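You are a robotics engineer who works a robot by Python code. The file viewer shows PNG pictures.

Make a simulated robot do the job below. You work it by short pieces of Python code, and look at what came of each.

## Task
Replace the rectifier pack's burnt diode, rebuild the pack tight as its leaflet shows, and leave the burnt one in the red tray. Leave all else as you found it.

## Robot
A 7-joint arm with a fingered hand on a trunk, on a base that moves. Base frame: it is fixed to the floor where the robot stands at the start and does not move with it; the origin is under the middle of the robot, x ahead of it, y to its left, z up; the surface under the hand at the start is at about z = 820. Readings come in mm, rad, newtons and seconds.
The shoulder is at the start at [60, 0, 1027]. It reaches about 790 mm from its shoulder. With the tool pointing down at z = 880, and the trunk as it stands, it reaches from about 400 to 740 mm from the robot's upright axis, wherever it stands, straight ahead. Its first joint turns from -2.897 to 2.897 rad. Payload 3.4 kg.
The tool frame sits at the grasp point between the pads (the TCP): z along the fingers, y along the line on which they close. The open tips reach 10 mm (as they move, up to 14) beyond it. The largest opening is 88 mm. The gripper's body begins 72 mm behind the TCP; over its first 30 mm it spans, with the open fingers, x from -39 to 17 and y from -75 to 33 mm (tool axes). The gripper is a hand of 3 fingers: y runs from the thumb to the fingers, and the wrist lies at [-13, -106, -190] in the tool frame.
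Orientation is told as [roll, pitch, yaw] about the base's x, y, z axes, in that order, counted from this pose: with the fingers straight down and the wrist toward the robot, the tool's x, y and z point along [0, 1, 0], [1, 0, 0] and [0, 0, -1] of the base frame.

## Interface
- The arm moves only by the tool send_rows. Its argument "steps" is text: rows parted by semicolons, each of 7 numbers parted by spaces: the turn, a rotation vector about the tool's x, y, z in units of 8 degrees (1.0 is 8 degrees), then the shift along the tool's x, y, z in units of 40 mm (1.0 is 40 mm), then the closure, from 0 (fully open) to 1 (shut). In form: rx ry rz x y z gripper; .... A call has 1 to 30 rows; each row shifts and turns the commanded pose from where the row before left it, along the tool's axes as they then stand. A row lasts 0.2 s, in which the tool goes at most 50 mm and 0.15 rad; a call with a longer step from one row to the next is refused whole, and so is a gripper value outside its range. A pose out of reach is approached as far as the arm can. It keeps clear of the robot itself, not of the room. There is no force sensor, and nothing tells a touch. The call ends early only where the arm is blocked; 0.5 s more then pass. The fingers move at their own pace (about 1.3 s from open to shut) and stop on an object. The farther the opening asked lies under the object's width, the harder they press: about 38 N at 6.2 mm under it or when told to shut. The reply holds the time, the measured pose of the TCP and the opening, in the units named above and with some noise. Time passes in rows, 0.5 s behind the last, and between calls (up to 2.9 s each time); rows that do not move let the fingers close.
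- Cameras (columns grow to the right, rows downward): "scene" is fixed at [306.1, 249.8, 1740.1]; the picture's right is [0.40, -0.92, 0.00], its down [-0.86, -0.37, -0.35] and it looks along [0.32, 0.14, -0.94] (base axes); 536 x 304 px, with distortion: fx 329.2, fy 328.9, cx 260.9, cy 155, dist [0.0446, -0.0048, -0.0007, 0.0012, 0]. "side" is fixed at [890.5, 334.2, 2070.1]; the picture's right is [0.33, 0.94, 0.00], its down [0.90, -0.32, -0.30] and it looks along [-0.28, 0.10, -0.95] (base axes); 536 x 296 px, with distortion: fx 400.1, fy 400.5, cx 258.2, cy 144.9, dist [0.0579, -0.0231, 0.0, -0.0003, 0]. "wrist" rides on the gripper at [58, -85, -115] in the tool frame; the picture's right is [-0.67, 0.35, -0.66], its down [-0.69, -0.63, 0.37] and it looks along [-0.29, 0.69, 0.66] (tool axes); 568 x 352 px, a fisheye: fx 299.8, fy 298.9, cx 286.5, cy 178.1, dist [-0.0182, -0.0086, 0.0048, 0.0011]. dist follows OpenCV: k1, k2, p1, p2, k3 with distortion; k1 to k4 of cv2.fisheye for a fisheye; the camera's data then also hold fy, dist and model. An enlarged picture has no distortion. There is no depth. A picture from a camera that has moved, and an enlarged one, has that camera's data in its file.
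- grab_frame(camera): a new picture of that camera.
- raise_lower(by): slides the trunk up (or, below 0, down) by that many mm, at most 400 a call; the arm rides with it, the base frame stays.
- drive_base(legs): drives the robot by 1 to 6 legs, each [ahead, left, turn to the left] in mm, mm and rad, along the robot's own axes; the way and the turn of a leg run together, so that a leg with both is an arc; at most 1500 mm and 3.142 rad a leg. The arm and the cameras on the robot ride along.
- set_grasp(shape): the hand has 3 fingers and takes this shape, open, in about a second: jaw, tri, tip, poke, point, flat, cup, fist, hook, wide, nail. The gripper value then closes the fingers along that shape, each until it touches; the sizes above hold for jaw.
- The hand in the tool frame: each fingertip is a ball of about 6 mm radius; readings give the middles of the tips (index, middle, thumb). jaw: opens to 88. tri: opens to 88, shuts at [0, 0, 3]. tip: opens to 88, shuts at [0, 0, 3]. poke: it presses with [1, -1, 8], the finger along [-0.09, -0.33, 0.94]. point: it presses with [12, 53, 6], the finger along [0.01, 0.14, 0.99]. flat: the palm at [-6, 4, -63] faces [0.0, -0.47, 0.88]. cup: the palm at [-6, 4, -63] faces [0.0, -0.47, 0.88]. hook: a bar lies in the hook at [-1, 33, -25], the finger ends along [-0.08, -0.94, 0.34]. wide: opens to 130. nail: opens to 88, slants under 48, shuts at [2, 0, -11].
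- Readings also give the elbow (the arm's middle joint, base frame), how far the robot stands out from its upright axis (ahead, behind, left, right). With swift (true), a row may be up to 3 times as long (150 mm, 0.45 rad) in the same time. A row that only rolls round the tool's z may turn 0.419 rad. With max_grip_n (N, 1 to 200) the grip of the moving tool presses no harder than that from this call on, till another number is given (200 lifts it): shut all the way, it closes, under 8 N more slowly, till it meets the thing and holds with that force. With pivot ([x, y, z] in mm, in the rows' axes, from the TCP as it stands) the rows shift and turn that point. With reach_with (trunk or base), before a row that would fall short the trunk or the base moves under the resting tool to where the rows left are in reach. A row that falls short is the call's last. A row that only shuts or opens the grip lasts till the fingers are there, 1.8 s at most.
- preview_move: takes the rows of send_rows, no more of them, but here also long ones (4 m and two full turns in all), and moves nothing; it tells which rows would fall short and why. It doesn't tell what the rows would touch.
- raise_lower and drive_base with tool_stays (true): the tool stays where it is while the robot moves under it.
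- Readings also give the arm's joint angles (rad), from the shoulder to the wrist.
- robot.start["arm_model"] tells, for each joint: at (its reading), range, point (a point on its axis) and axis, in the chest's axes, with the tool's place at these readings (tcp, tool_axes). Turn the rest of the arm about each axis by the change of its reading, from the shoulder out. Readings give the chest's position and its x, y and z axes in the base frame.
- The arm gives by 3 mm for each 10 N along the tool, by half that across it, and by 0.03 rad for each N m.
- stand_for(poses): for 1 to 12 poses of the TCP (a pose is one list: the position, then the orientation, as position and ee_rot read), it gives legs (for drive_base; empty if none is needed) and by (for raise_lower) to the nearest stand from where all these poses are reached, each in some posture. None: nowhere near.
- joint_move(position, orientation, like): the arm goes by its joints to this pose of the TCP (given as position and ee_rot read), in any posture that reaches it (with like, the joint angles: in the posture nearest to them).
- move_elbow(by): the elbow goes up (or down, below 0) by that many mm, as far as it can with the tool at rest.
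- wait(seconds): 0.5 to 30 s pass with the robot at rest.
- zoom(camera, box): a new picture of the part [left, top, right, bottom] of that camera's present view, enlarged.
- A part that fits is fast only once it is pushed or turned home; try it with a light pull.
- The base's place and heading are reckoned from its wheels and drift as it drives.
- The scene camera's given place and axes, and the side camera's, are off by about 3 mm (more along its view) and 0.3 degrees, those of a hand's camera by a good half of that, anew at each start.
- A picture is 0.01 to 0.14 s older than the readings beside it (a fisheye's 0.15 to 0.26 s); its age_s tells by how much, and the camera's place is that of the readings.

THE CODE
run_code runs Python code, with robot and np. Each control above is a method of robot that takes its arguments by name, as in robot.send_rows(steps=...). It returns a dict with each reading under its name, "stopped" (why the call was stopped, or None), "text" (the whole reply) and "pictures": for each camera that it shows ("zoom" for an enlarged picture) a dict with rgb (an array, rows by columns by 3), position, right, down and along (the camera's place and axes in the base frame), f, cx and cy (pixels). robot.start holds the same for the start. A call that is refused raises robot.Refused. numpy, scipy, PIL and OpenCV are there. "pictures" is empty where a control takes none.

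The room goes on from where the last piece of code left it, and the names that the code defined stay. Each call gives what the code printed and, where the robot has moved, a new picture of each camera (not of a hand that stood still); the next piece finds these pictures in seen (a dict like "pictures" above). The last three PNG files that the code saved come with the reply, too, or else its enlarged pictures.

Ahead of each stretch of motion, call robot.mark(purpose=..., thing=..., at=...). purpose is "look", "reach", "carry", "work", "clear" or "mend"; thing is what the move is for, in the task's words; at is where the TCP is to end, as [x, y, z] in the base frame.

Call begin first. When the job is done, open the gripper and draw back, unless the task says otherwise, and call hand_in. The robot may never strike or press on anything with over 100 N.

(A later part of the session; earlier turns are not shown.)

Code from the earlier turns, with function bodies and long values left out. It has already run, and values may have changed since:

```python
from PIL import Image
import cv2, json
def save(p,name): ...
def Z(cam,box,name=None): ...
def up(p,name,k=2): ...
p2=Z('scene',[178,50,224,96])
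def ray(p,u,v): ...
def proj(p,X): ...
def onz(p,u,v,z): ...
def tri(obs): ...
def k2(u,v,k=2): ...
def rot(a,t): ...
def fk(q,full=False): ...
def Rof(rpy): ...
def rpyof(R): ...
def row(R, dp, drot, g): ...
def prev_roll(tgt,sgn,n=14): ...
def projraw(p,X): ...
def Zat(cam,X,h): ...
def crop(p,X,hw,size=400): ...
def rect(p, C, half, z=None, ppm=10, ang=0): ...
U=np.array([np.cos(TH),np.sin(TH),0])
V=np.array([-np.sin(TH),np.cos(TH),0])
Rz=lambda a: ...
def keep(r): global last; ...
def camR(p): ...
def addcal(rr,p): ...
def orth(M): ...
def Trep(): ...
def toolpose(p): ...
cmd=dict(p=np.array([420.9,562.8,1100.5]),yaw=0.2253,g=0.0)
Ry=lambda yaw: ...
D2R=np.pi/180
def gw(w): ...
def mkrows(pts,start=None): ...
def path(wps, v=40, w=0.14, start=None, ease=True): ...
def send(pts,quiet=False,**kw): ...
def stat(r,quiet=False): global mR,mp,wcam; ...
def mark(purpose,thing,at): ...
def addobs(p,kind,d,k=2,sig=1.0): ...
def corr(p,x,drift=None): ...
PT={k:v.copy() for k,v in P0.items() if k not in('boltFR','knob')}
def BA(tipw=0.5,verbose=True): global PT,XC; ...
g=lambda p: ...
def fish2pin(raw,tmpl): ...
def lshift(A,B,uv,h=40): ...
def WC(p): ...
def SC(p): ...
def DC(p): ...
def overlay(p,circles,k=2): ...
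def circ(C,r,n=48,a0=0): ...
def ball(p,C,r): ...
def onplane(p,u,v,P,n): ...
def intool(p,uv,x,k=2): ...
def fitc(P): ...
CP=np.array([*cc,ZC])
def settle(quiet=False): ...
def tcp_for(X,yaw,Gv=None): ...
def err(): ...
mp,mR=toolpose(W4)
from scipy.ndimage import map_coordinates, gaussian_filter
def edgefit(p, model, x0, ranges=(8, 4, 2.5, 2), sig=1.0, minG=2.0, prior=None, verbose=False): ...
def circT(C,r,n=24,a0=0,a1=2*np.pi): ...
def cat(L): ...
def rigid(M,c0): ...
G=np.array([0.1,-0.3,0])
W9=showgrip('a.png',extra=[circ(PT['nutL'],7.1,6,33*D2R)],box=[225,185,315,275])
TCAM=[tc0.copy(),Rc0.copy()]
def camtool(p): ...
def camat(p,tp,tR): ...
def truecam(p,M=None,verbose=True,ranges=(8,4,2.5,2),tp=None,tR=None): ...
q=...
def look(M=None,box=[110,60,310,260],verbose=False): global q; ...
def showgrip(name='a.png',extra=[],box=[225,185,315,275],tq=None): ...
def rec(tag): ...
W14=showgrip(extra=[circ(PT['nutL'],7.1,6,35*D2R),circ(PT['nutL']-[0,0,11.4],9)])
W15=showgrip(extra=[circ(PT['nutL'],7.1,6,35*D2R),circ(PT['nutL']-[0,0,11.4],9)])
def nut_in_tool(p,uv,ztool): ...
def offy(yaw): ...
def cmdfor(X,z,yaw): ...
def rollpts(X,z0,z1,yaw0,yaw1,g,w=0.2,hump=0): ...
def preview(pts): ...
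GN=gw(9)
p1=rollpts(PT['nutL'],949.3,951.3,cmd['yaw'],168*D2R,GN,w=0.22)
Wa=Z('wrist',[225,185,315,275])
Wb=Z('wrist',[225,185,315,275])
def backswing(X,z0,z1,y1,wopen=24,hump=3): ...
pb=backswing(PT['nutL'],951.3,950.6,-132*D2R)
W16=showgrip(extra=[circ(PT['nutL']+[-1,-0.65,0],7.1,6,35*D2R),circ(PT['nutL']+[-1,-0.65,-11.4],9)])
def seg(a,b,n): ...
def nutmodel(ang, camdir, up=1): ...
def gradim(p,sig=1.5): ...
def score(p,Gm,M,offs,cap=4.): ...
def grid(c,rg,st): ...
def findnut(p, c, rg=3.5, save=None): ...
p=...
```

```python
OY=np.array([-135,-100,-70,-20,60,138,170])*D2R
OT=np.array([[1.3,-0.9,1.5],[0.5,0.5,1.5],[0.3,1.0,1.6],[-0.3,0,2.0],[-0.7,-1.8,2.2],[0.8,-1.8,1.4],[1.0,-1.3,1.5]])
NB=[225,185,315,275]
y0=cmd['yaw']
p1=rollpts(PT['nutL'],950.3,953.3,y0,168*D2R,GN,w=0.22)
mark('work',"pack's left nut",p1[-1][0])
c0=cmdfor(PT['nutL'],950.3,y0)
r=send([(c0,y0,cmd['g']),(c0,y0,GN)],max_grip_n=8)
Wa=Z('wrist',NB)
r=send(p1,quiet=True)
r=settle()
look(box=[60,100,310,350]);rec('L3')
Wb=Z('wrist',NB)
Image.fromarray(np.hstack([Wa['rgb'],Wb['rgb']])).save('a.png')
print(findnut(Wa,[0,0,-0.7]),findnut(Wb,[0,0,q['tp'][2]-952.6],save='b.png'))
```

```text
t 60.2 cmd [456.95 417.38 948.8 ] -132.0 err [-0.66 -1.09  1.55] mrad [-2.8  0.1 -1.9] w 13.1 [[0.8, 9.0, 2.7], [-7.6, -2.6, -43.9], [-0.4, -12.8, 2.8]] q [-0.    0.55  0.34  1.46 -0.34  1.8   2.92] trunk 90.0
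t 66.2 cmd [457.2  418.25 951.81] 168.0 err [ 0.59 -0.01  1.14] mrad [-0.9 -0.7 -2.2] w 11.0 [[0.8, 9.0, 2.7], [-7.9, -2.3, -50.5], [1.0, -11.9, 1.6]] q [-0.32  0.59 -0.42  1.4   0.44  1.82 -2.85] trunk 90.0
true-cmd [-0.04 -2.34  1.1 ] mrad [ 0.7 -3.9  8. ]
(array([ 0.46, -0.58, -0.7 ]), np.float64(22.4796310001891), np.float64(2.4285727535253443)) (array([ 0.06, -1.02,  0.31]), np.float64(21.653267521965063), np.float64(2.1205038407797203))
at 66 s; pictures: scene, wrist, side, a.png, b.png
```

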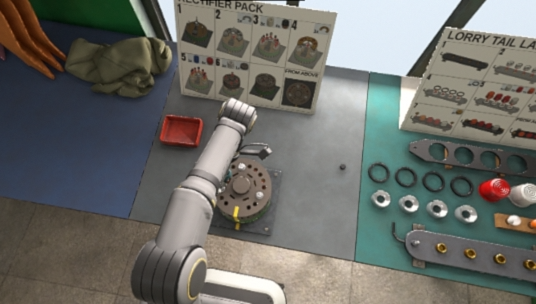

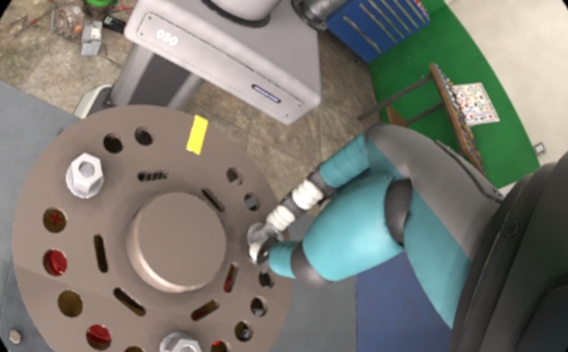

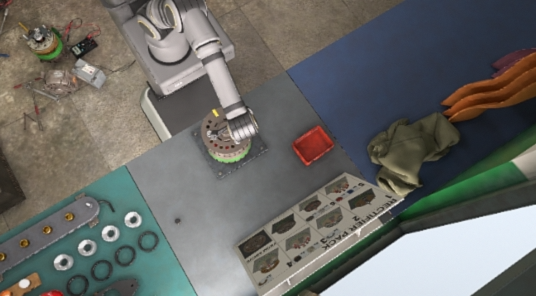

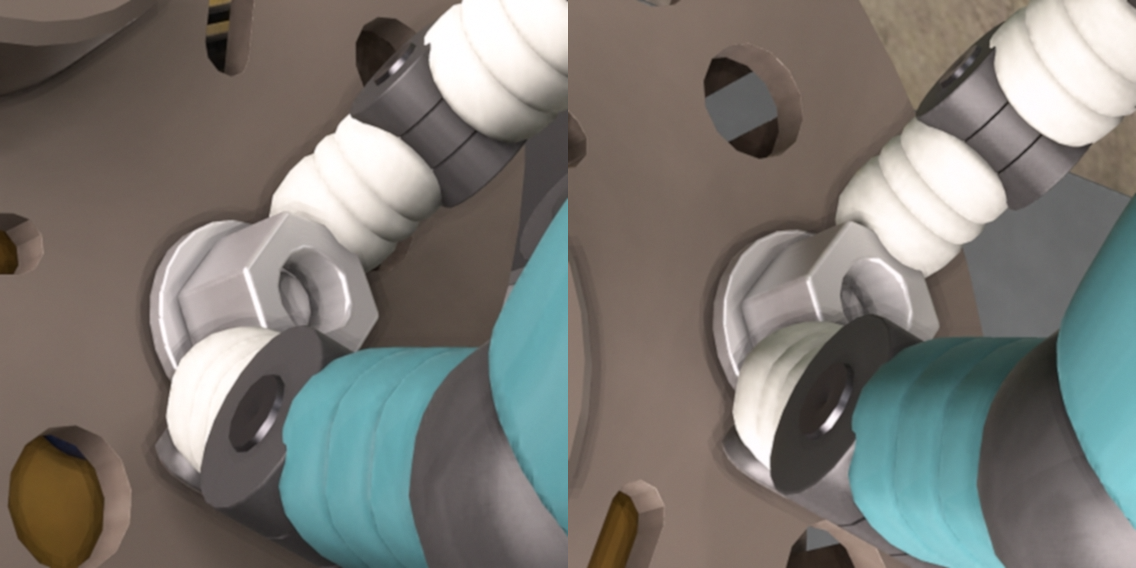

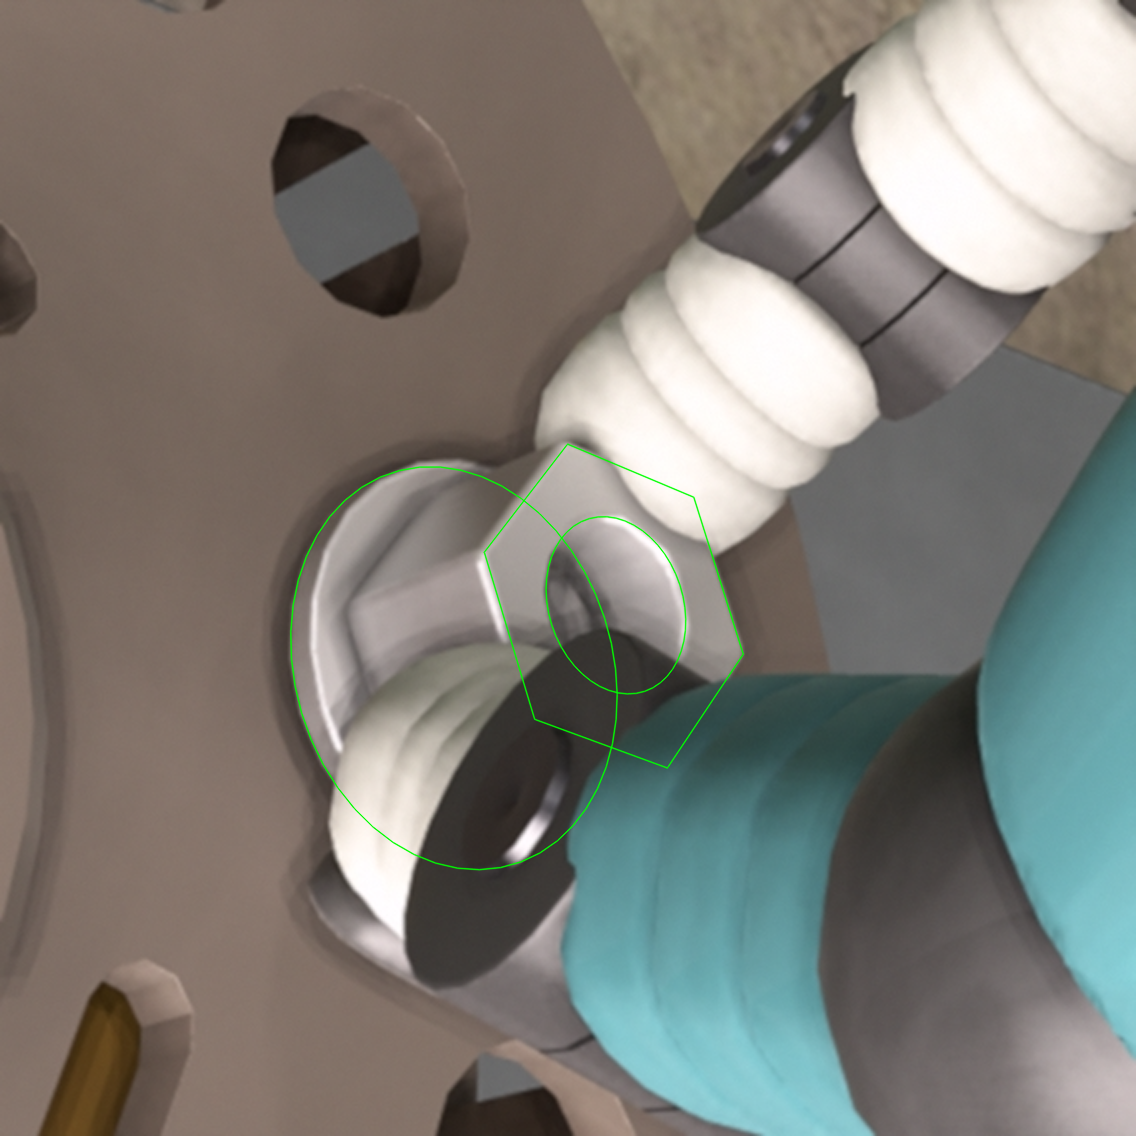

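```python
def bore(p,zt,size=280):
    c,rel,s=findnut(p,[0,0,zt]);qq=camtool(p)
    return crop(qq,c,55*p['f']/W9['f'],size),c,qq
ims=[]
for p,zt in((W9,-0.6),(W15,0.1),(W16,-0.5),(Wb,0.3)):
    im,c,qq=bore(p,zt);ims.append(im)
    # profile along the direction in which depth shifts the stud
Wc=Z('wrist',[250,218,285,253]);
top=np.hstack(ims)
Image.fromarray(top).save('a.png');up(Wc,'b.png')
print(proj(qq,c+[0,0,1])-proj(qq,c),280/110)
```

```text
[-7.34  2.78] 2.5454545454545454
at 66 s; pictures: a.png, b.png
```

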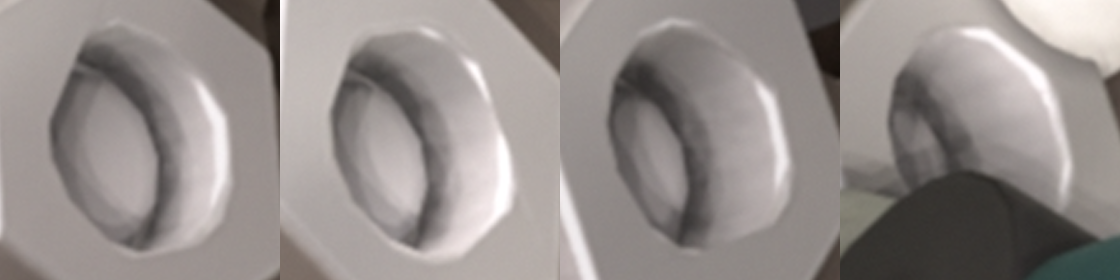

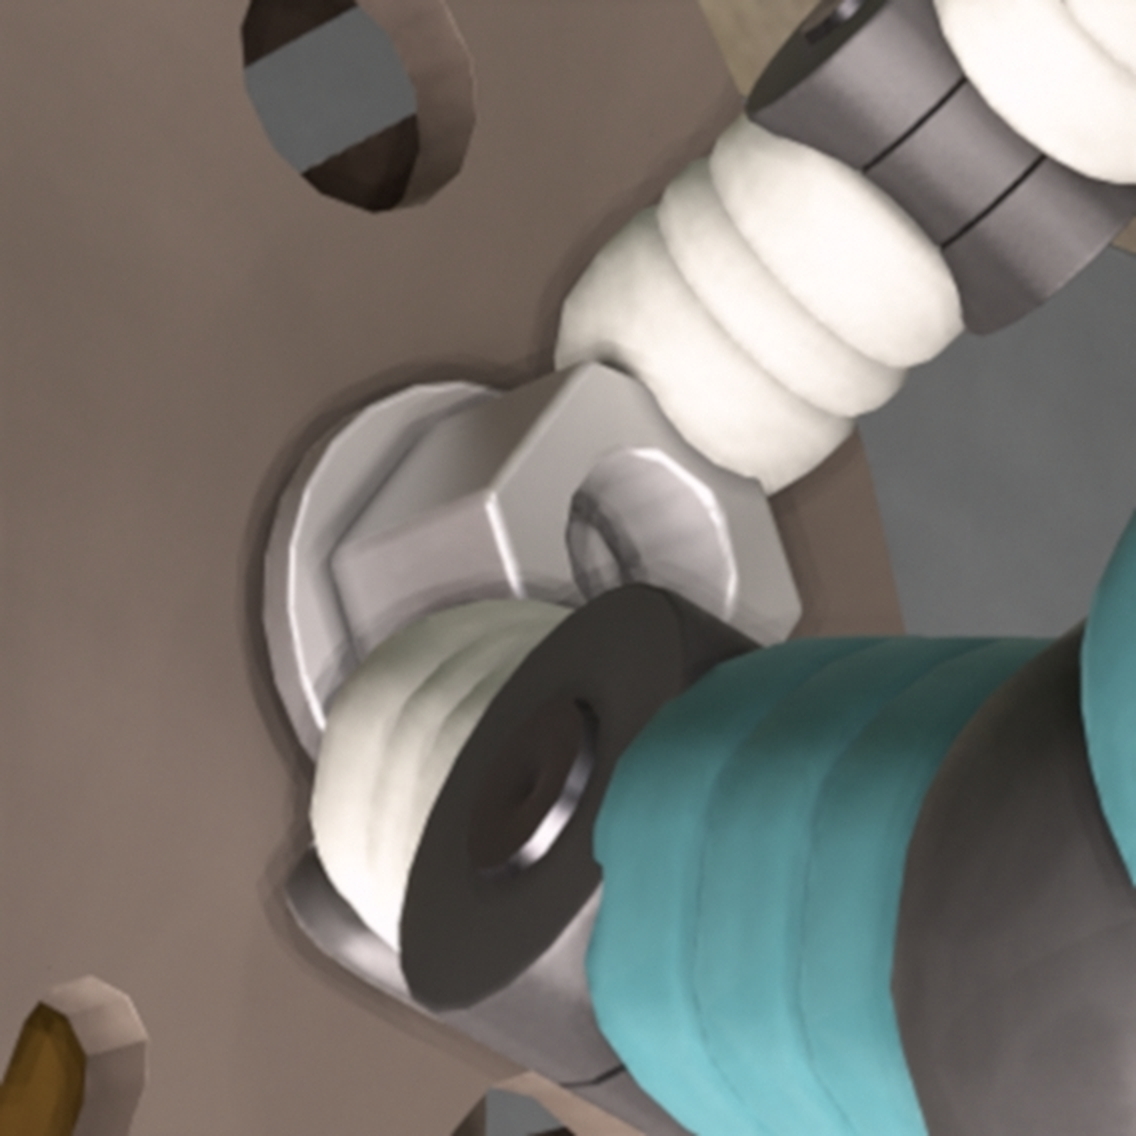

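```python
COVSH=np.array([-1,-0.65,0])   # studs as seen in the cover's frame
def axis_z(qq,ctool,Xs):
    # height at which the ray through the found centre passes the stud's axis
    o=qq['tp']+qq['tR']@TCAM[0];d=qq['tR']@(ctool-TCAM[0]);t=((Xs[:2]-o[:2])@d[:2])/(d[:2]@d[:2]);P=o+t*d
    return P[2],np.cross(d[:2]/np.linalg.norm(d[:2]),P[:2]-Xs[:2])
def coverbox():
    p=robot.grab_frame(camera='wrist')['pictures']['wrist'];u,v=projraw(p,CP);h=125
    u=np.clip(u,h,568-h);v=np.clip(v,h,352-h);return [int(u-h),int(v-h),int(u+h),int(v+h)]
def nutlook(name,ztop,rg=3.5,save=None):
    look(box=coverbox());p=Z('wrist',NB);c,rel,s=findnut(p,[0,0,q['tp'][2]-ztop],rg=rg,save=save)
    z,side=axis_z(q,c,PT[name]+COVSH)
    print('  nut in tool',c,'rel %.1f abs %.1f score %.2f | top by axis %.2f (expected %.2f) side %.2f'%(rel,(cmd['yaw']/D2R+rel)%60,s,z,ztop,side))
    return p,c,rel,z
def stroke_off(name,ztop,y0,y1,lift=3.0,back=True,force=8):
    X=PT[name]
    if back:
        z0=cmd['p'][2]+offy(cmd['yaw'])[2]
        pb=backswing(X,z0,ztop-0.8,y0,hump=max(0,954-ztop));mark('work',THING[name],pb[-1][0]);send(pb,quiet=True);settle(True)
    pa,c,rel,z=nutlook(name,ztop)
    d=Ry(cmd['yaw'])@(np.array([c[0],c[1],0])-G);d[2]=0
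    y0=cmd['yaw'];rise=1.5*(y1-y0)/(2*np.pi)
    p1=rollpts(X,ztop-0.8,ztop-0.8+rise,y0,y1,GN,w=0.22);n=len(p1)
    c0=cmd['p']+d;d0=c0-cmdfor(X,ztop-0.8,y0)
    p1=[(p+d0*max(0,1-(i+1)/10)+[0,0,lift*np.clip((i+1-(n-4))/4,0,1)],y,g) for i,(p,y,g) in enumerate(p1)]
    mark('work',THING[name],p1[-1][0])
    send([(c0,y0,cmd['g']),(c0,y0,GN)]+p1,quiet=True,max_grip_n=force);settle()
    pb_,c,rel,z=nutlook(name,ztop+rise,rg=4.5)
    Image.fromarray(np.hstack([pa['rgb'],pb_['rgb']])).save('a.png')
    return ztop+rise,z
THING=dict(nutL="pack's left nut",nutM="pack's far nut",nutR="pack's right nut")
zt,z=stroke_off('nutL',952.1,-132*D2R,168*D2R)
```

```text
true-cmd [-0.41 -0.85  2.49] mrad [ 2.8 -3.3  6.8]
  nut in tool [ 1.13 -0.52  0.19] rel 22.4 abs 10.4 score 3.12 | top by axis 951.78 (expected 952.10) side 0.00
t 78.8 cmd [457.2  418.25 954.06] 168.0 err [ 0.   -0.28  0.48] mrad [-1.3  0.1 -5.4] w 8.9 [[1.0, 8.7, 4.1], [-7.0, -2.2, -48.8], [1.6, -12.8, 2.7]] q [-0.31  0.59 -0.41  1.4   0.43  1.82 -2.84] trunk 90.0
true-cmd [ 0.04 -2.3   0.94] mrad [-1.9 -5.   5.9]
  nut in tool [-0.01 -0.79  1.64] rel 20.0 abs 8.0 score 2.01 | top by axis 952.66 (expected 953.35) side -0.19
at 79 s; pictures: scene, wrist, side, a.png
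```

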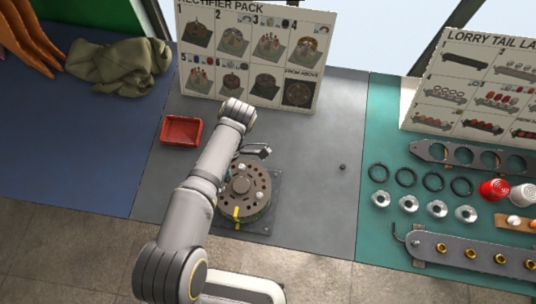

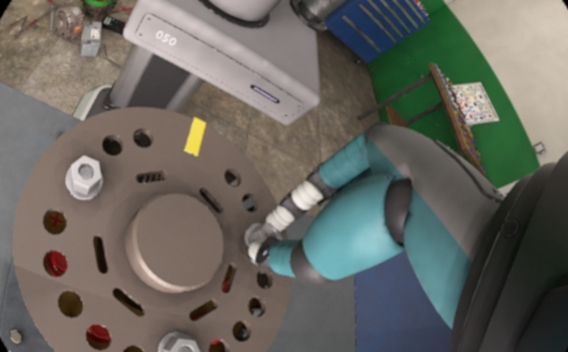

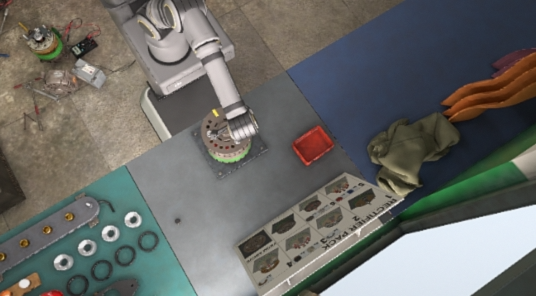

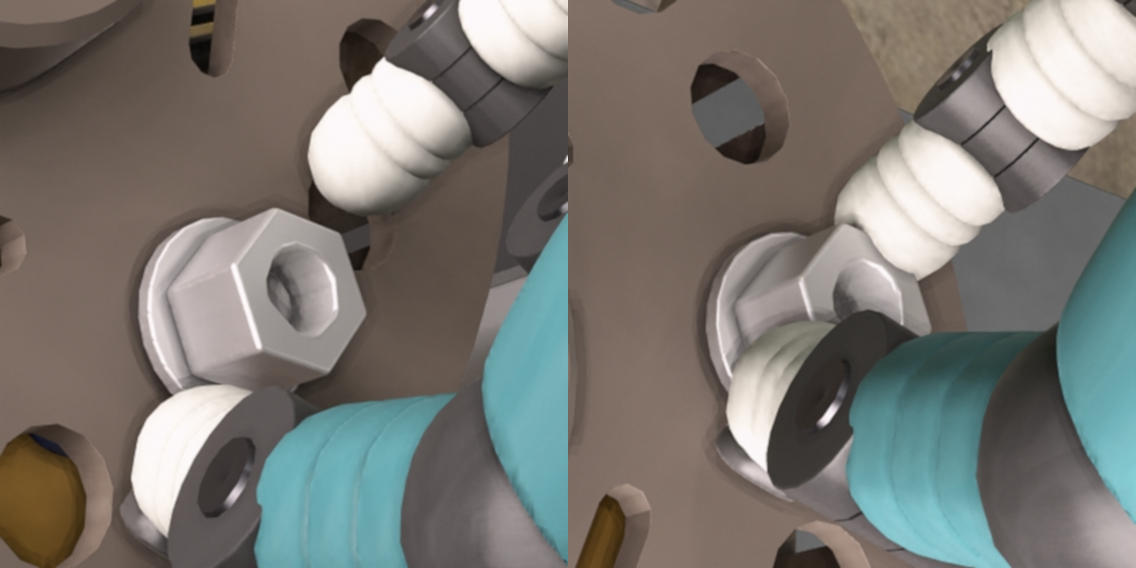

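```python
OT[0]=[0.8,-0.3,1.8]
zt,z=stroke_off('nutL',953.2,-132*D2R,168*D2R)
```

```text
true-cmd [-0.94 -1.63  2.06] mrad [ 1.3 -1.6  4.5]
  nut in tool [ 0.27 -1.7  -0.52] rel 21.4 abs 9.4 score 3.03 | top by axis 952.78 (expected 953.20) side -0.11
t 91.0 cmd [457.2  418.25 955.16] 168.0 err [ 0.09 -1.57  0.88] mrad [-4.2  3.9 -2.7] w 10.0 [[1.0, 8.8, 2.5], [-6.8, -2.7, -42.1], [1.3, -12.2, 2.8]] q [-0.34  0.59 -0.45  1.4   0.44  1.83 -2.85] trunk 90.0
true-cmd [-0.74 -2.82  1.45] mrad [-4.6 -2.2  7.3]
  nut in tool [-0.71 -1.49  2.15] rel 12.1 abs 0.1 score 2.05 | top by axis 953.73 (expected 954.45) side -0.24
at 91 s; pictures: scene, wrist, side, a.png
```

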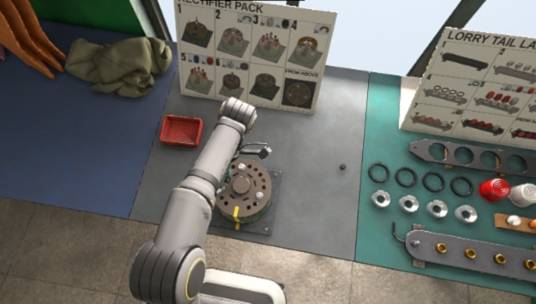

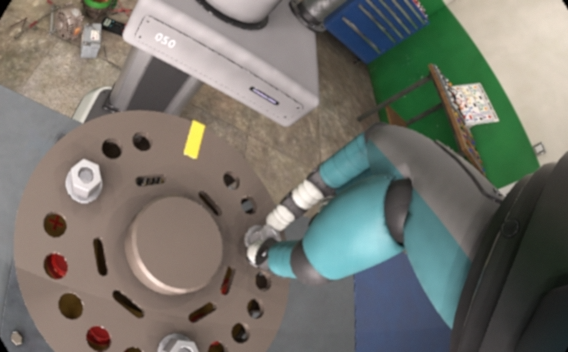

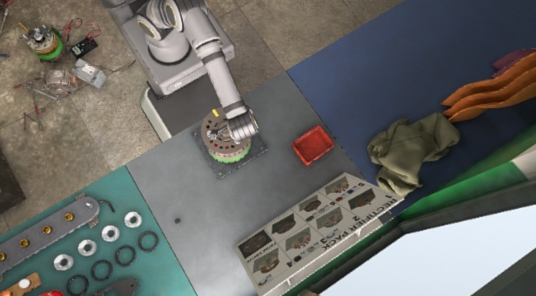

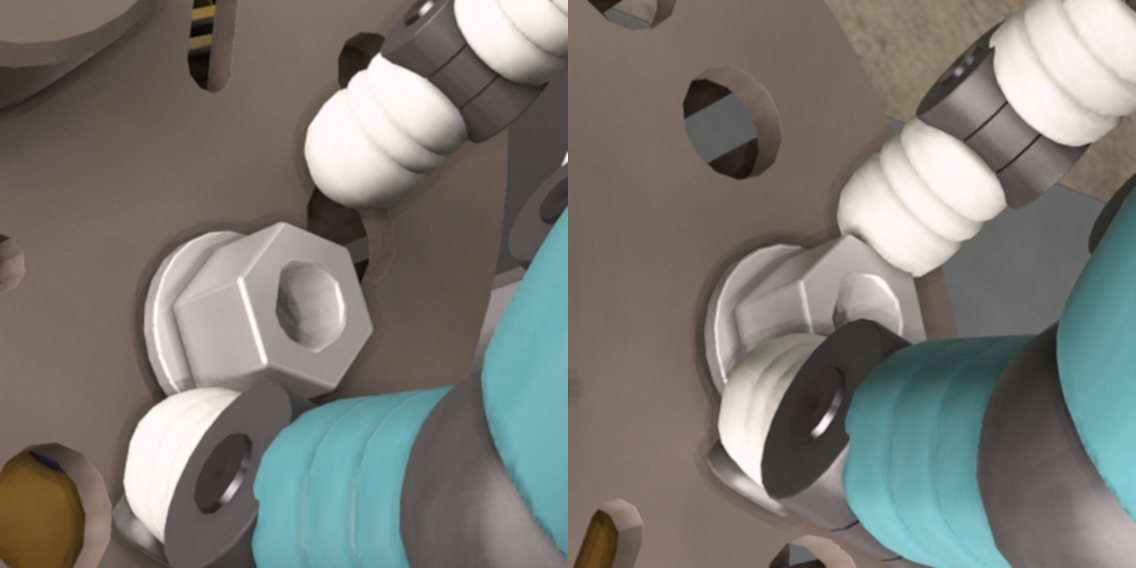

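```python
PITCH=1.25
def stroke_off(name,ztop,y0,y1,lift=3.0,back=True,force=8):
    X=PT[name]
    if back:
        z0=cmd['p'][2]+offy(cmd['yaw'])[2]
        pb=backswing(X,z0,ztop-1.2,y0,hump=max(0,954.5-ztop));mark('work',THING[name],pb[-1][0]);send(pb,quiet=True);settle(True)
    pa,c,rel,z=nutlook(name,ztop)
    d=Ry(cmd['yaw'])@(np.array([c[0],c[1],0])-G);d[2]=0
    y0=cmd['yaw'];rise=PITCH*(y1-y0)/(2*np.pi)
    p1=rollpts(X,ztop-1.2,ztop-1.2+rise,y0,y1,GN,w=0.22);n=len(p1)
    c0=cmd['p']+d;c0[2]=cmdfor(X,ztop-1.2,y0)[2];d0=c0-cmdfor(X,ztop-1.2,y0)
    p1=[(p+d0*max(0,1-(i+1)/10)+[0,0,lift*np.clip((i+1-(n-3))/3,0,1)],y,g) for i,(p,y,g) in enumerate(p1)]
    mark('work',THING[name],p1[-1][0])
    send([(c0,y0,cmd['g']),(c0,y0,GN)]+p1,quiet=True,max_grip_n=force);settle()
    pb_,c,rel,z=nutlook(name,ztop+rise,rg=4.5)
    Image.fromarray(np.hstack([pa['rgb'],pb_['rgb']])).save('a.png')
    return ztop+rise,z
zt,z=stroke_off('nutL',953.8,-132*D2R,168*D2R)
```

```text
true-cmd [-0.22 -2.57  2.55] mrad [ 0.2 -0.9  5.4]
  nut in tool [-1.17 -1.68 -0.42] rel 15.5 abs 3.5 score 3.16 | top by axis 953.78 (expected 953.80) side -0.19
t 103.1 cmd [457.2  418.25 955.15] 168.0 err [-0.17 -2.94  1.82] mrad [ 1.1 -1.9  0.3] w 11.8 [[1.1, 10.1, 2.4], [-7.4, -2.8, -48.4], [-0.2, -10.5, 2.3]] q [-0.3   0.58 -0.4   1.4   0.42  1.82 -2.84] trunk 90.0
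true-cmd [-0.29 -3.89  2.13] mrad [ 2.5 -7.5  9. ]
  nut in tool [-0.41  2.5   2.43] rel 9.7 abs 57.7 score 1.76 | top by axis 956.40 (expected 954.84) side 2.67
at 103 s; pictures: scene, wrist, side, a.png
```

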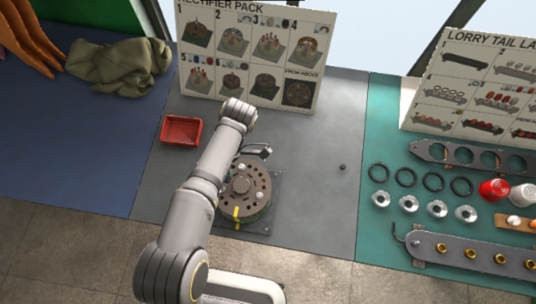

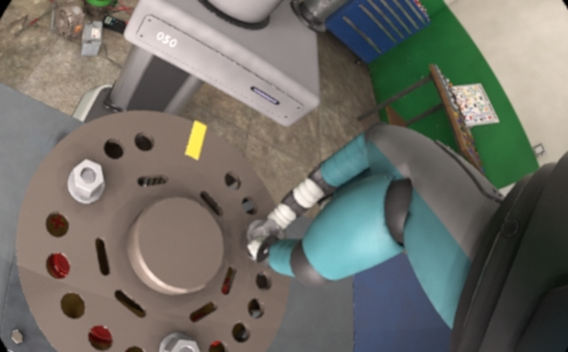

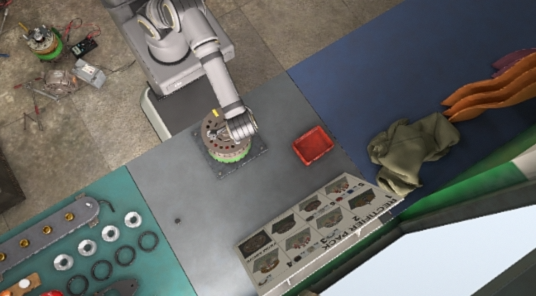

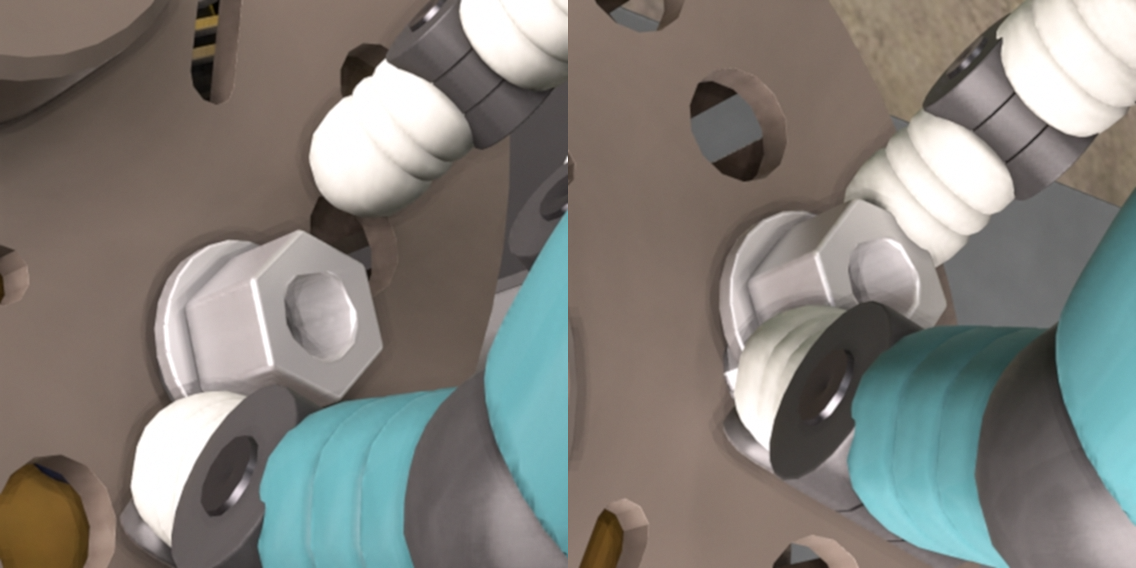

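```python
C2=np.array([CP[0],CP[1],0])
def B(u,v,z): return C2+u*U+v*V+np.array([0,0,z])
ZT=819.0
YL=30*D2R
PARK=dict(nutL=B(-50,150,0),nutM=B(-50,195,0),nutR=B(-50,240,0))
OFFL=np.array([0.3,0,1.8])
tg=PARK['nutL']+[0,0,ZT+10.2]-OFFL
pc=path([(cmd['p']+[0,0,12],None,None,8),(cmd['p']+[0,0,26]+10*V,155*D2R,None,20),(tg*[1,1,0]+[0,0,975],45*D2R,None),(tg*[1,1,0]+[0,0,930],YL,None),(tg+[0,0,14],None,None)],v=40,w=0.33)
print(preview(pc))
mark('carry',THING['nutL'],tg)
r=send(pc,quiet=True);r=settle()
p=Z('wrist',NB);print(findnut(p,[0,0,-1.2],save='a.png'))
p=Zat('scene',PT['nutL'],12);SCst=SC(p);p2=Zat('side',PT['nutL'],12);DCst=DC(p2)
Image.fromarray(np.vstack([cv2.resize(p['rgb'],None,fx=2,fy=2),cv2.resize(p2['rgb'],None,fx=2,fy=2)])).save('b.png')
```

```text
every row is in reach
Traceback (most recent call last):
  File "code54", line 12, in <module>
    r=send(pc,quiet=True);r=settle()
  File "code18", line 30, in send
    out=keep(robot.send_rows(steps='; '.join(rows),**kw))
             ~~~~~~~~~~~~~~~^^^^^^^^^^^^^^^^^^^^^^^^^^^^
Refused: row 3 steps farther than a row can; nothing moved
at 103 s; pictures: scene, wrist, side
```

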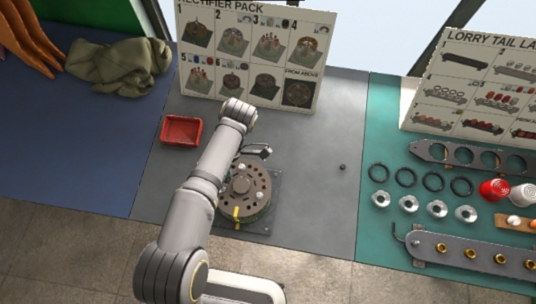

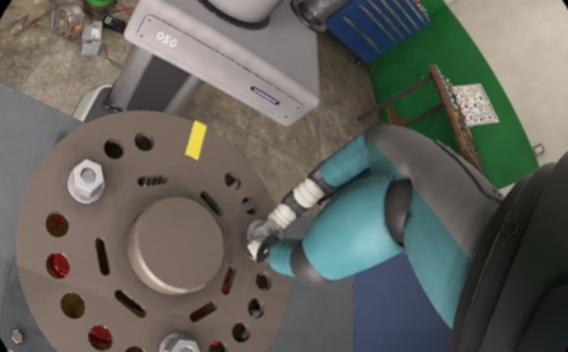

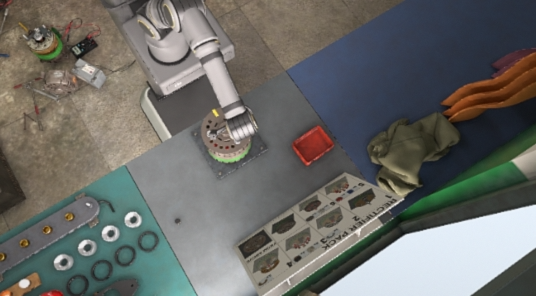

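```python
pc=path([(cmd['p']+[0,0,12],None,None,8),(cmd['p']+[0,0,26]+10*V,150*D2R,None,20),(tg*[1,1,0]+[0,0,972],58*D2R,None),(tg*[1,1,0]+[0,0,900],YL,None),(tg+[0,0,14],None,None)],v=40,w=0.145)
print(len(pc),preview(pc))
r=send(pc,quiet=True);r=settle()
p=Z('wrist',NB);print(findnut(p,[0,0,-1.2],save='a.png'));Wn=p
p=Zat('scene',PT['nutL'],12);SCst=SC(p);p2=Zat('side',PT['nutL'],12);DCst=DC(p2)
Image.fromarray(np.vstack([cv2.resize(p['rgb'],None,fx=2,fy=2),cv2.resize(p2['rgb'],None,fx=2,fy=2)])).save('b.png')
```

```text
21 every row is in reach
t 110.0 cmd [400.31 508.33 841.4 ] 30.0 err [-1.73 -2.39  2.48] mrad [ 3.4 -1.9 -0.6] w 11.0 [[0.4, 9.4, 3.3], [-7.4, -2.8, -48.4], [-0.2, -10.5, 2.3]] q [ 1.43 -0.45  1.8   2.49  2.    0.32 -1.66] trunk 90.0
(array([ 0.92, -0.27, -1.2 ]), np.float64(28.52204504376484), np.float64(1.7040468170080927))
at 110 s; pictures: scene, wrist, side, a.png, b.png
```

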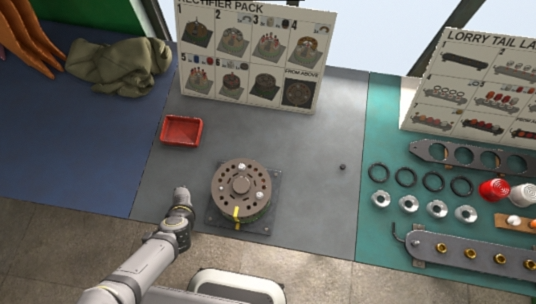

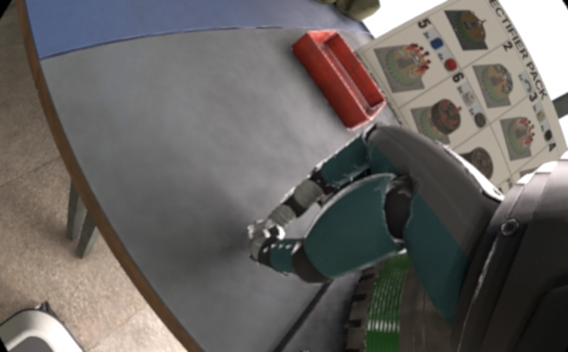

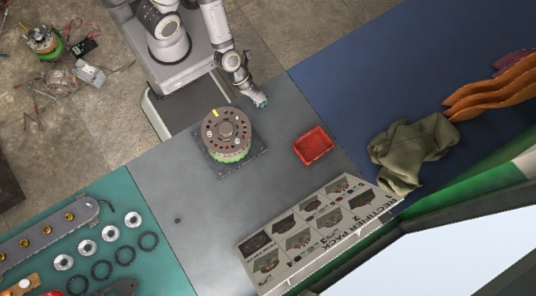

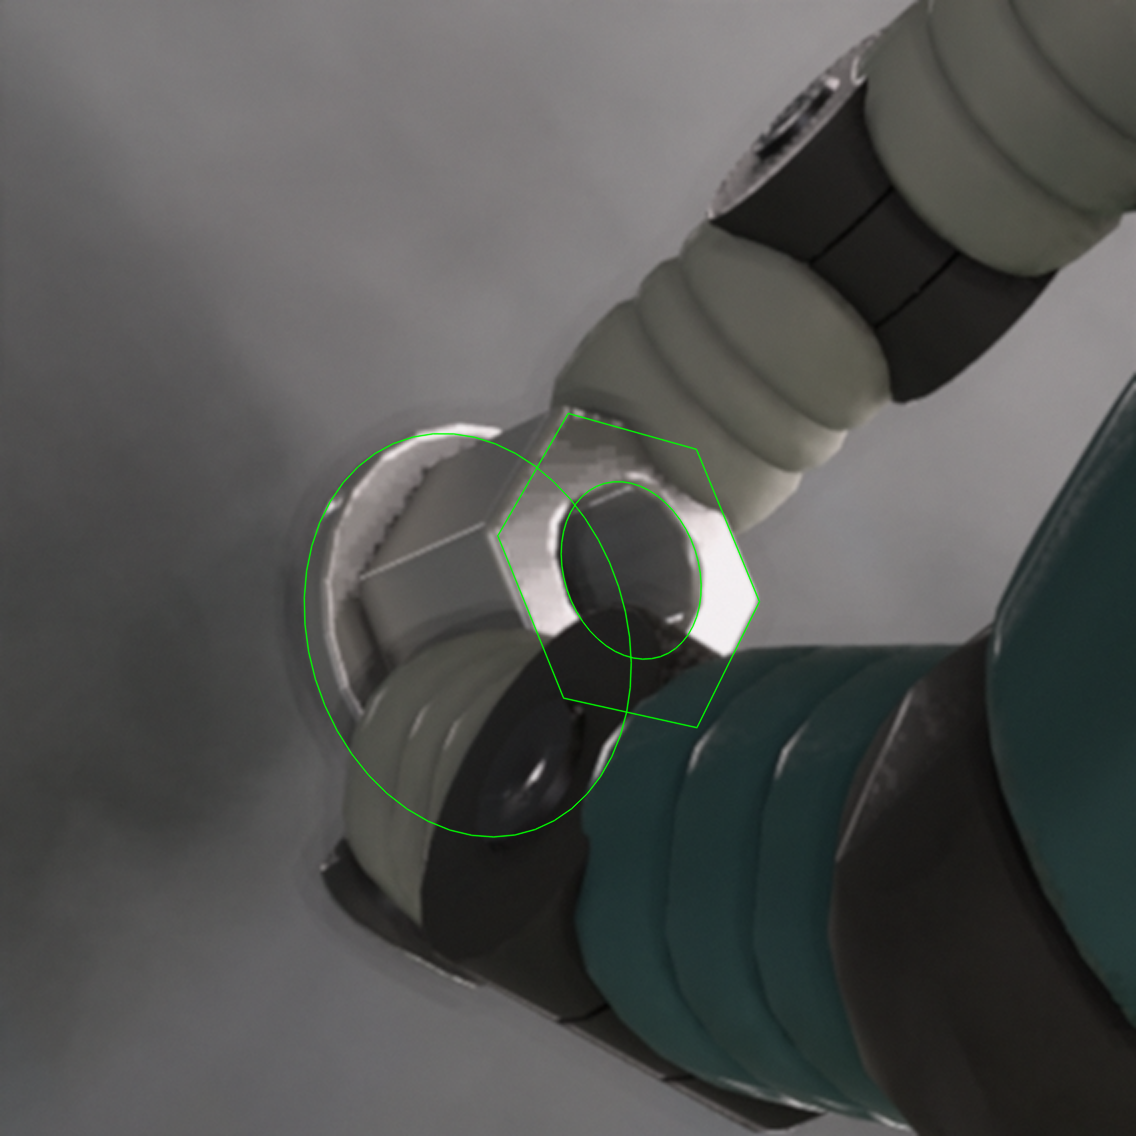

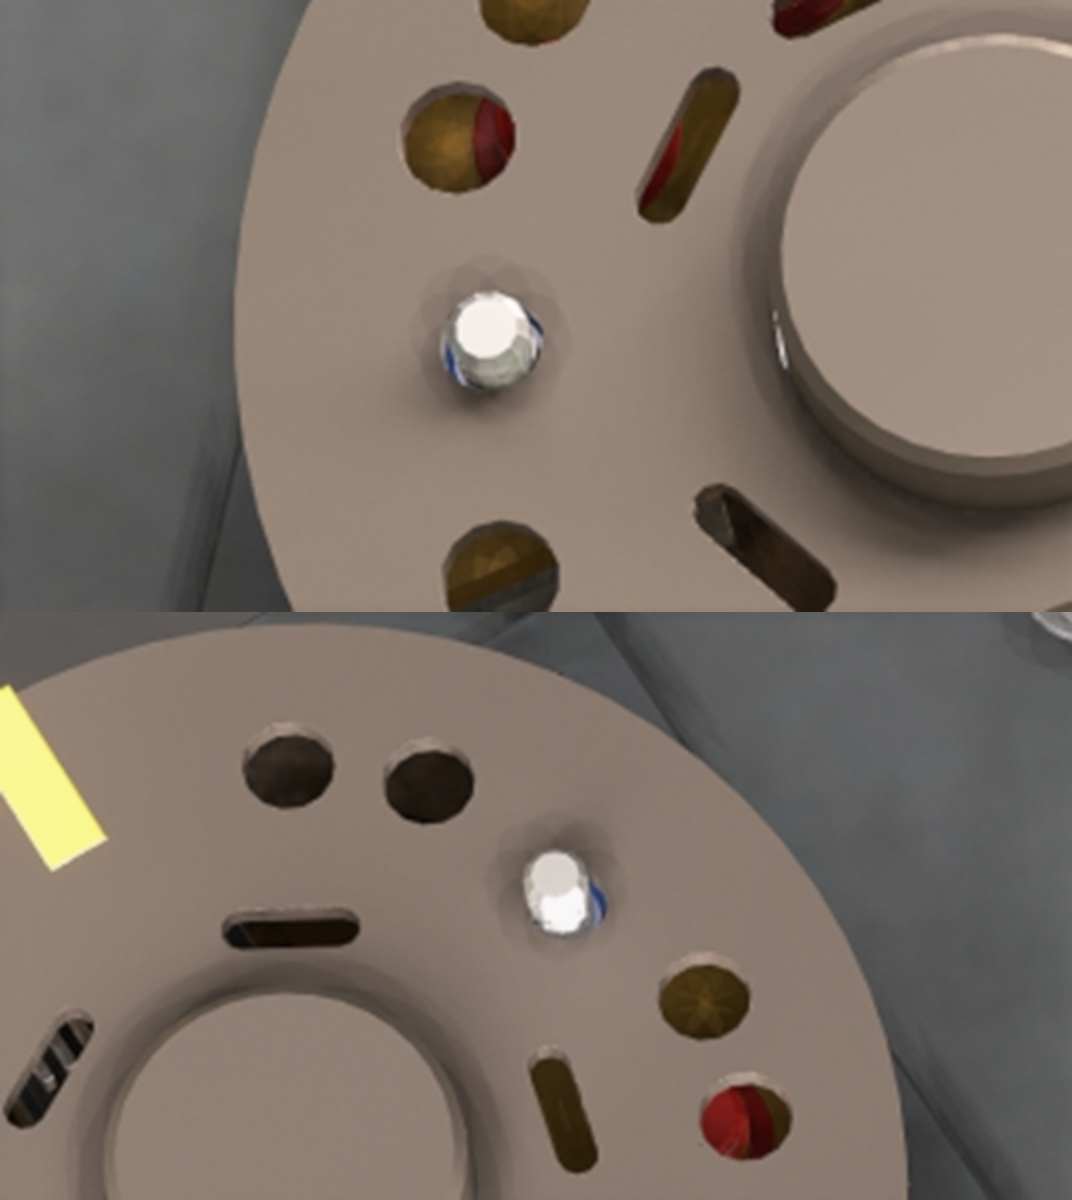

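```python
dn=cmd['p']-[0,0,15.3]
mark('carry',THING['nutL'],dn)
r=send(path([(dn+[0,0,4],None,None,8),(dn,None,None,3)],ease=False)+[(dn,cmd['yaw'],cmd['g'])],quiet=True)
pa=Z('wrist',NB);print(findnut(pa,[0,0,-1.2]),mp)
mark('clear',THING['nutL'],dn)
r=send([(dn,cmd['yaw'],gw(26))],quiet=True);r=settle()
pb=Z('wrist',NB);print(findnut(pb,[0,0,-1.2]))
Image.fromarray(np.hstack([pa['rgb'],pb['rgb']])).save('a.png')
PK={'nutL':dict(cmd=dict(cmd),mp=mp.copy(),pic=pb)}
print('stud L top',tri([(SCst,*k2(489,325)),(DCst,*k2(556,875-612))]))
```

```text
(array([ 0.9,  0.5, -1.2]), np.float64(27.974455320240317), np.float64(2.126241835774581)) [397.07 506.52 830.44]
t 113.0 cmd [400.31 508.33 826.1 ] 30.0 err [-1.3  -0.98  2.57] mrad [ 3.  -2.  -1.7] w 24.5 [[-0.5, 15.5, 3.1], [-7.1, -3.1, -41.5], [0.3, -16.3, 1.2]] q [ 1.48 -0.56  1.86  2.48  2.1   0.4  -1.7 ] trunk 90.0
(array([ 0.05,  3.28, -1.2 ]), np.float64(28.605791741405753), np.float64(2.7435862801289086))
stud L top (array([458.51, 416.79, 946.77]), array([0.25, 0.25]))
at 113 s; pictures: scene, wrist, side, a.png
```

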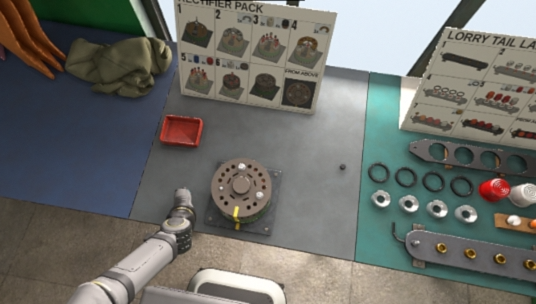

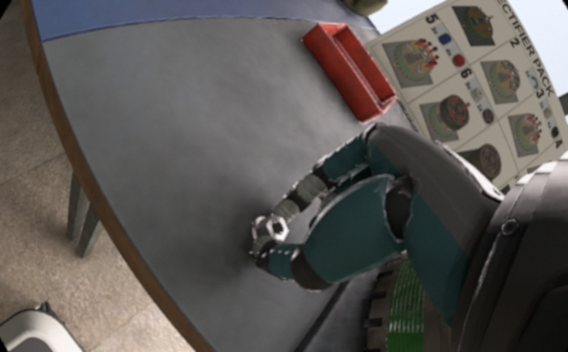

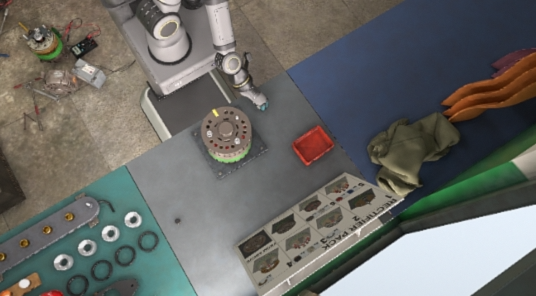

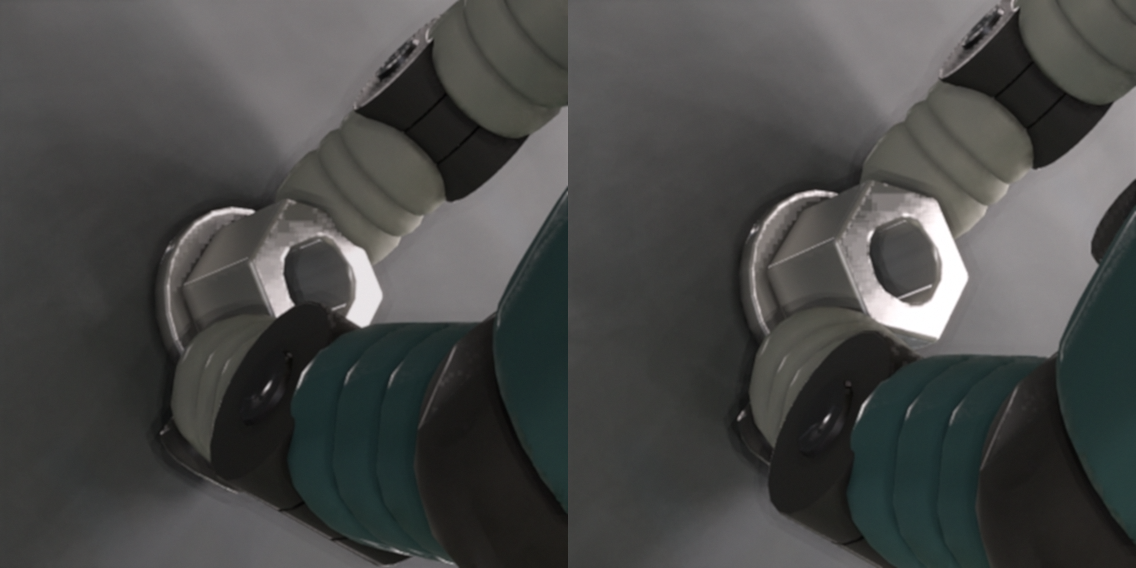

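```python
ZT=820.3
def approach_nut(name,y0,ztop,wopen=22):
    X=PT[name];tg=cmdfor(X,ztop-1.2,y0);p0=cmd['p'];yy=cmd['yaw']
    wps=[(p0+[0,0,16],None,None,12),(p0*[1,1,0]+[0,0,930],yy+(y0-yy)*0.3,gw(wopen)),(p0*[1,1,0]*0.75+tg*[1,1,0]*0.25+[0,0,975],yy+(y0-yy)*0.5,None),(tg*[1,1,0]+[0,0,972],y0,None),(tg,None,None,10)]
    return path(wps,v=40,w=0.145),tg
pa,tg=approach_nut('nutM',-136.5*D2R,949.15)
st=dict(p=pa[-1][0],yaw=pa[-1][1],g=pa[-1][2])
print(len(pa),preview(pa));print(preview(pa[2::3]+[pa[-1]]+rollpts(PT['nutM'],948,953,-136.5*D2R,163.5*D2R,GN,w=0.4)))
```

```text
25 every row is in reach
would fall short: row 19, 20, 21, 22, 23, 24 (row 19: joint 7 at its end (1 is at the shoulder); short by 0.0 mm and 0.332 rad; another posture of the arm reaches the last pose; with reach_with the robot looks for a place from which the rows are in reach)
at 113 s; pictures: scene, wrist, side
```

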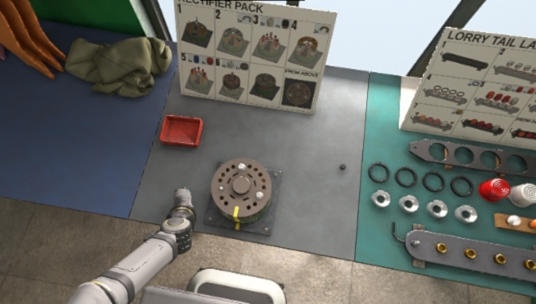

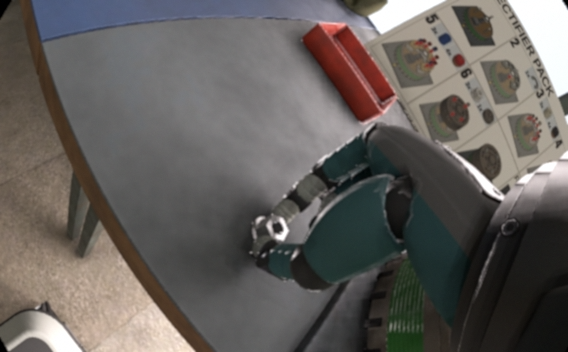

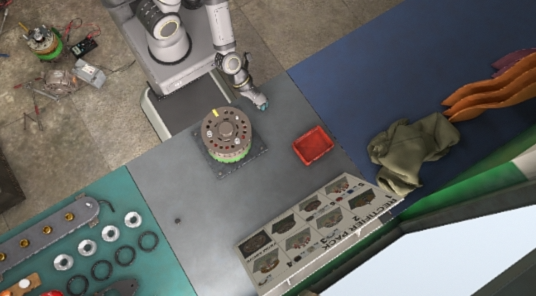

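```python
def approach_nut(name,y0,ztop,wopen=22,f1=0.0,f2=0.1):
    X=PT[name];tg=cmdfor(X,ztop-1.2,y0);p0=cmd['p'];yy=cmd['yaw']
    wps=[(p0+[0,0,16],None,None,12),(p0*[1,1,0]+[0,0,930],yy+(y0-yy)*f1,gw(wopen)),(p0*[1,1,0]*0.6+tg*[1,1,0]*0.4+[0,0,980],yy+(y0-yy)*f2,None),(tg*[1,1,0]+[0,0,972],y0,None),(tg,None,None,10)]
    return path(wps,v=40,w=0.145),tg
def prev2(pa,X,y0,y1):
    a=pa[1::2]+[pa[-1]];return preview(a+rollpts(X,948,953,y0,y1,GN,w=0.4))
for f1,f2 in((0,0),(0,0.1),(0.05,0.2),(0.15,0.3),(-0.1,-0.1)):
    pa,tg=approach_nut('nutM',-136.5*D2R,949.15,f1=f1,f2=f2)
    print(f1,f2,len(pa),prev2(pa,PT['nutM'],-136.5*D2R,163.5*D2R)[:140])
```

```text
Traceback (most recent call last):
  File "code58", line 10, in <module>
    print(f1,f2,len(pa),prev2(pa,PT['nutM'],-136.5*D2R,163.5*D2R)[:140])
                        ~~~~~^^^^^^^^^^^^^^^^^^^^^^^^^^^^^^^^^^^^
  File "code58", line 7, in prev2
    a=pa[1::2]+[pa[-1]];return preview(a+rollpts(X,948,953,y0,y1,GN,w=0.4))
                               ~~~~~~~^^^^^^^^^^^^^^^^^^^^^^^^^^^^^^^^^^^^^
  File "code45", line 14, in preview
    rows,c=mkrows(pts);return robot.preview_move(steps='; '.join(rows))['text'].split('\n')[0]
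                              ~~~~~~~~~~~~~~~~~~^^^^^^^^^^^^^^^^^^^^^^^
Refused: the rows must be a list of 1 to 30 entries
at 113 s; pictures: none, as the robot has not moved
```

```python
def prev2(pa,X,y0,y1):
    k=int(np.ceil(len(pa)/18));a=pa[k-1::k]+[pa[-1]];return preview(a+rollpts(X,948,953,y0,y1,GN,w=0.6))
for f1,f2 in((0,0),(0,0.1),(0.05,0.2),(0.15,0.3),(-0.1,-0.1)):
    pa,tg=approach_nut('nutM',-136.5*D2R,949.15,f1=f1,f2=f2)
    print(f1,f2,len(pa),prev2(pa,PT['nutM'],-136.5*D2R,163.5*D2R)[:140])
```

```text
0 0 30 would fall short: row 26 (row 26: joint 1, 6 at its end (1 is at the shoulder); short by 2.0 mm and 0.14 rad; another posture of the arm rea
0 0.1 28 would fall short: row 25 (row 25: joint 1, 6 at its end (1 is at the shoulder); short by 2.0 mm and 0.14 rad; another posture of the arm rea
0.05 0.2 27 would fall short: row 24 (row 24: joint 1, 6 at its end (1 is at the shoulder); short by 2.0 mm and 0.14 rad; another posture of the arm rea
0.15 0.3 25 would fall short: row 20, 21, 22, 23 (row 20: joint 7 at its end (1 is at the shoulder); short by 1.0 mm and 0.559 rad; another posture of t
-0.1 -0.1 32 would fall short: row 27 (row 27: joint 1, 6 at its end (1 is at the shoulder); short by 2.0 mm and 0.14 rad; another posture of the arm rea
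at 113 s; pictures: scene, wrist, side
```

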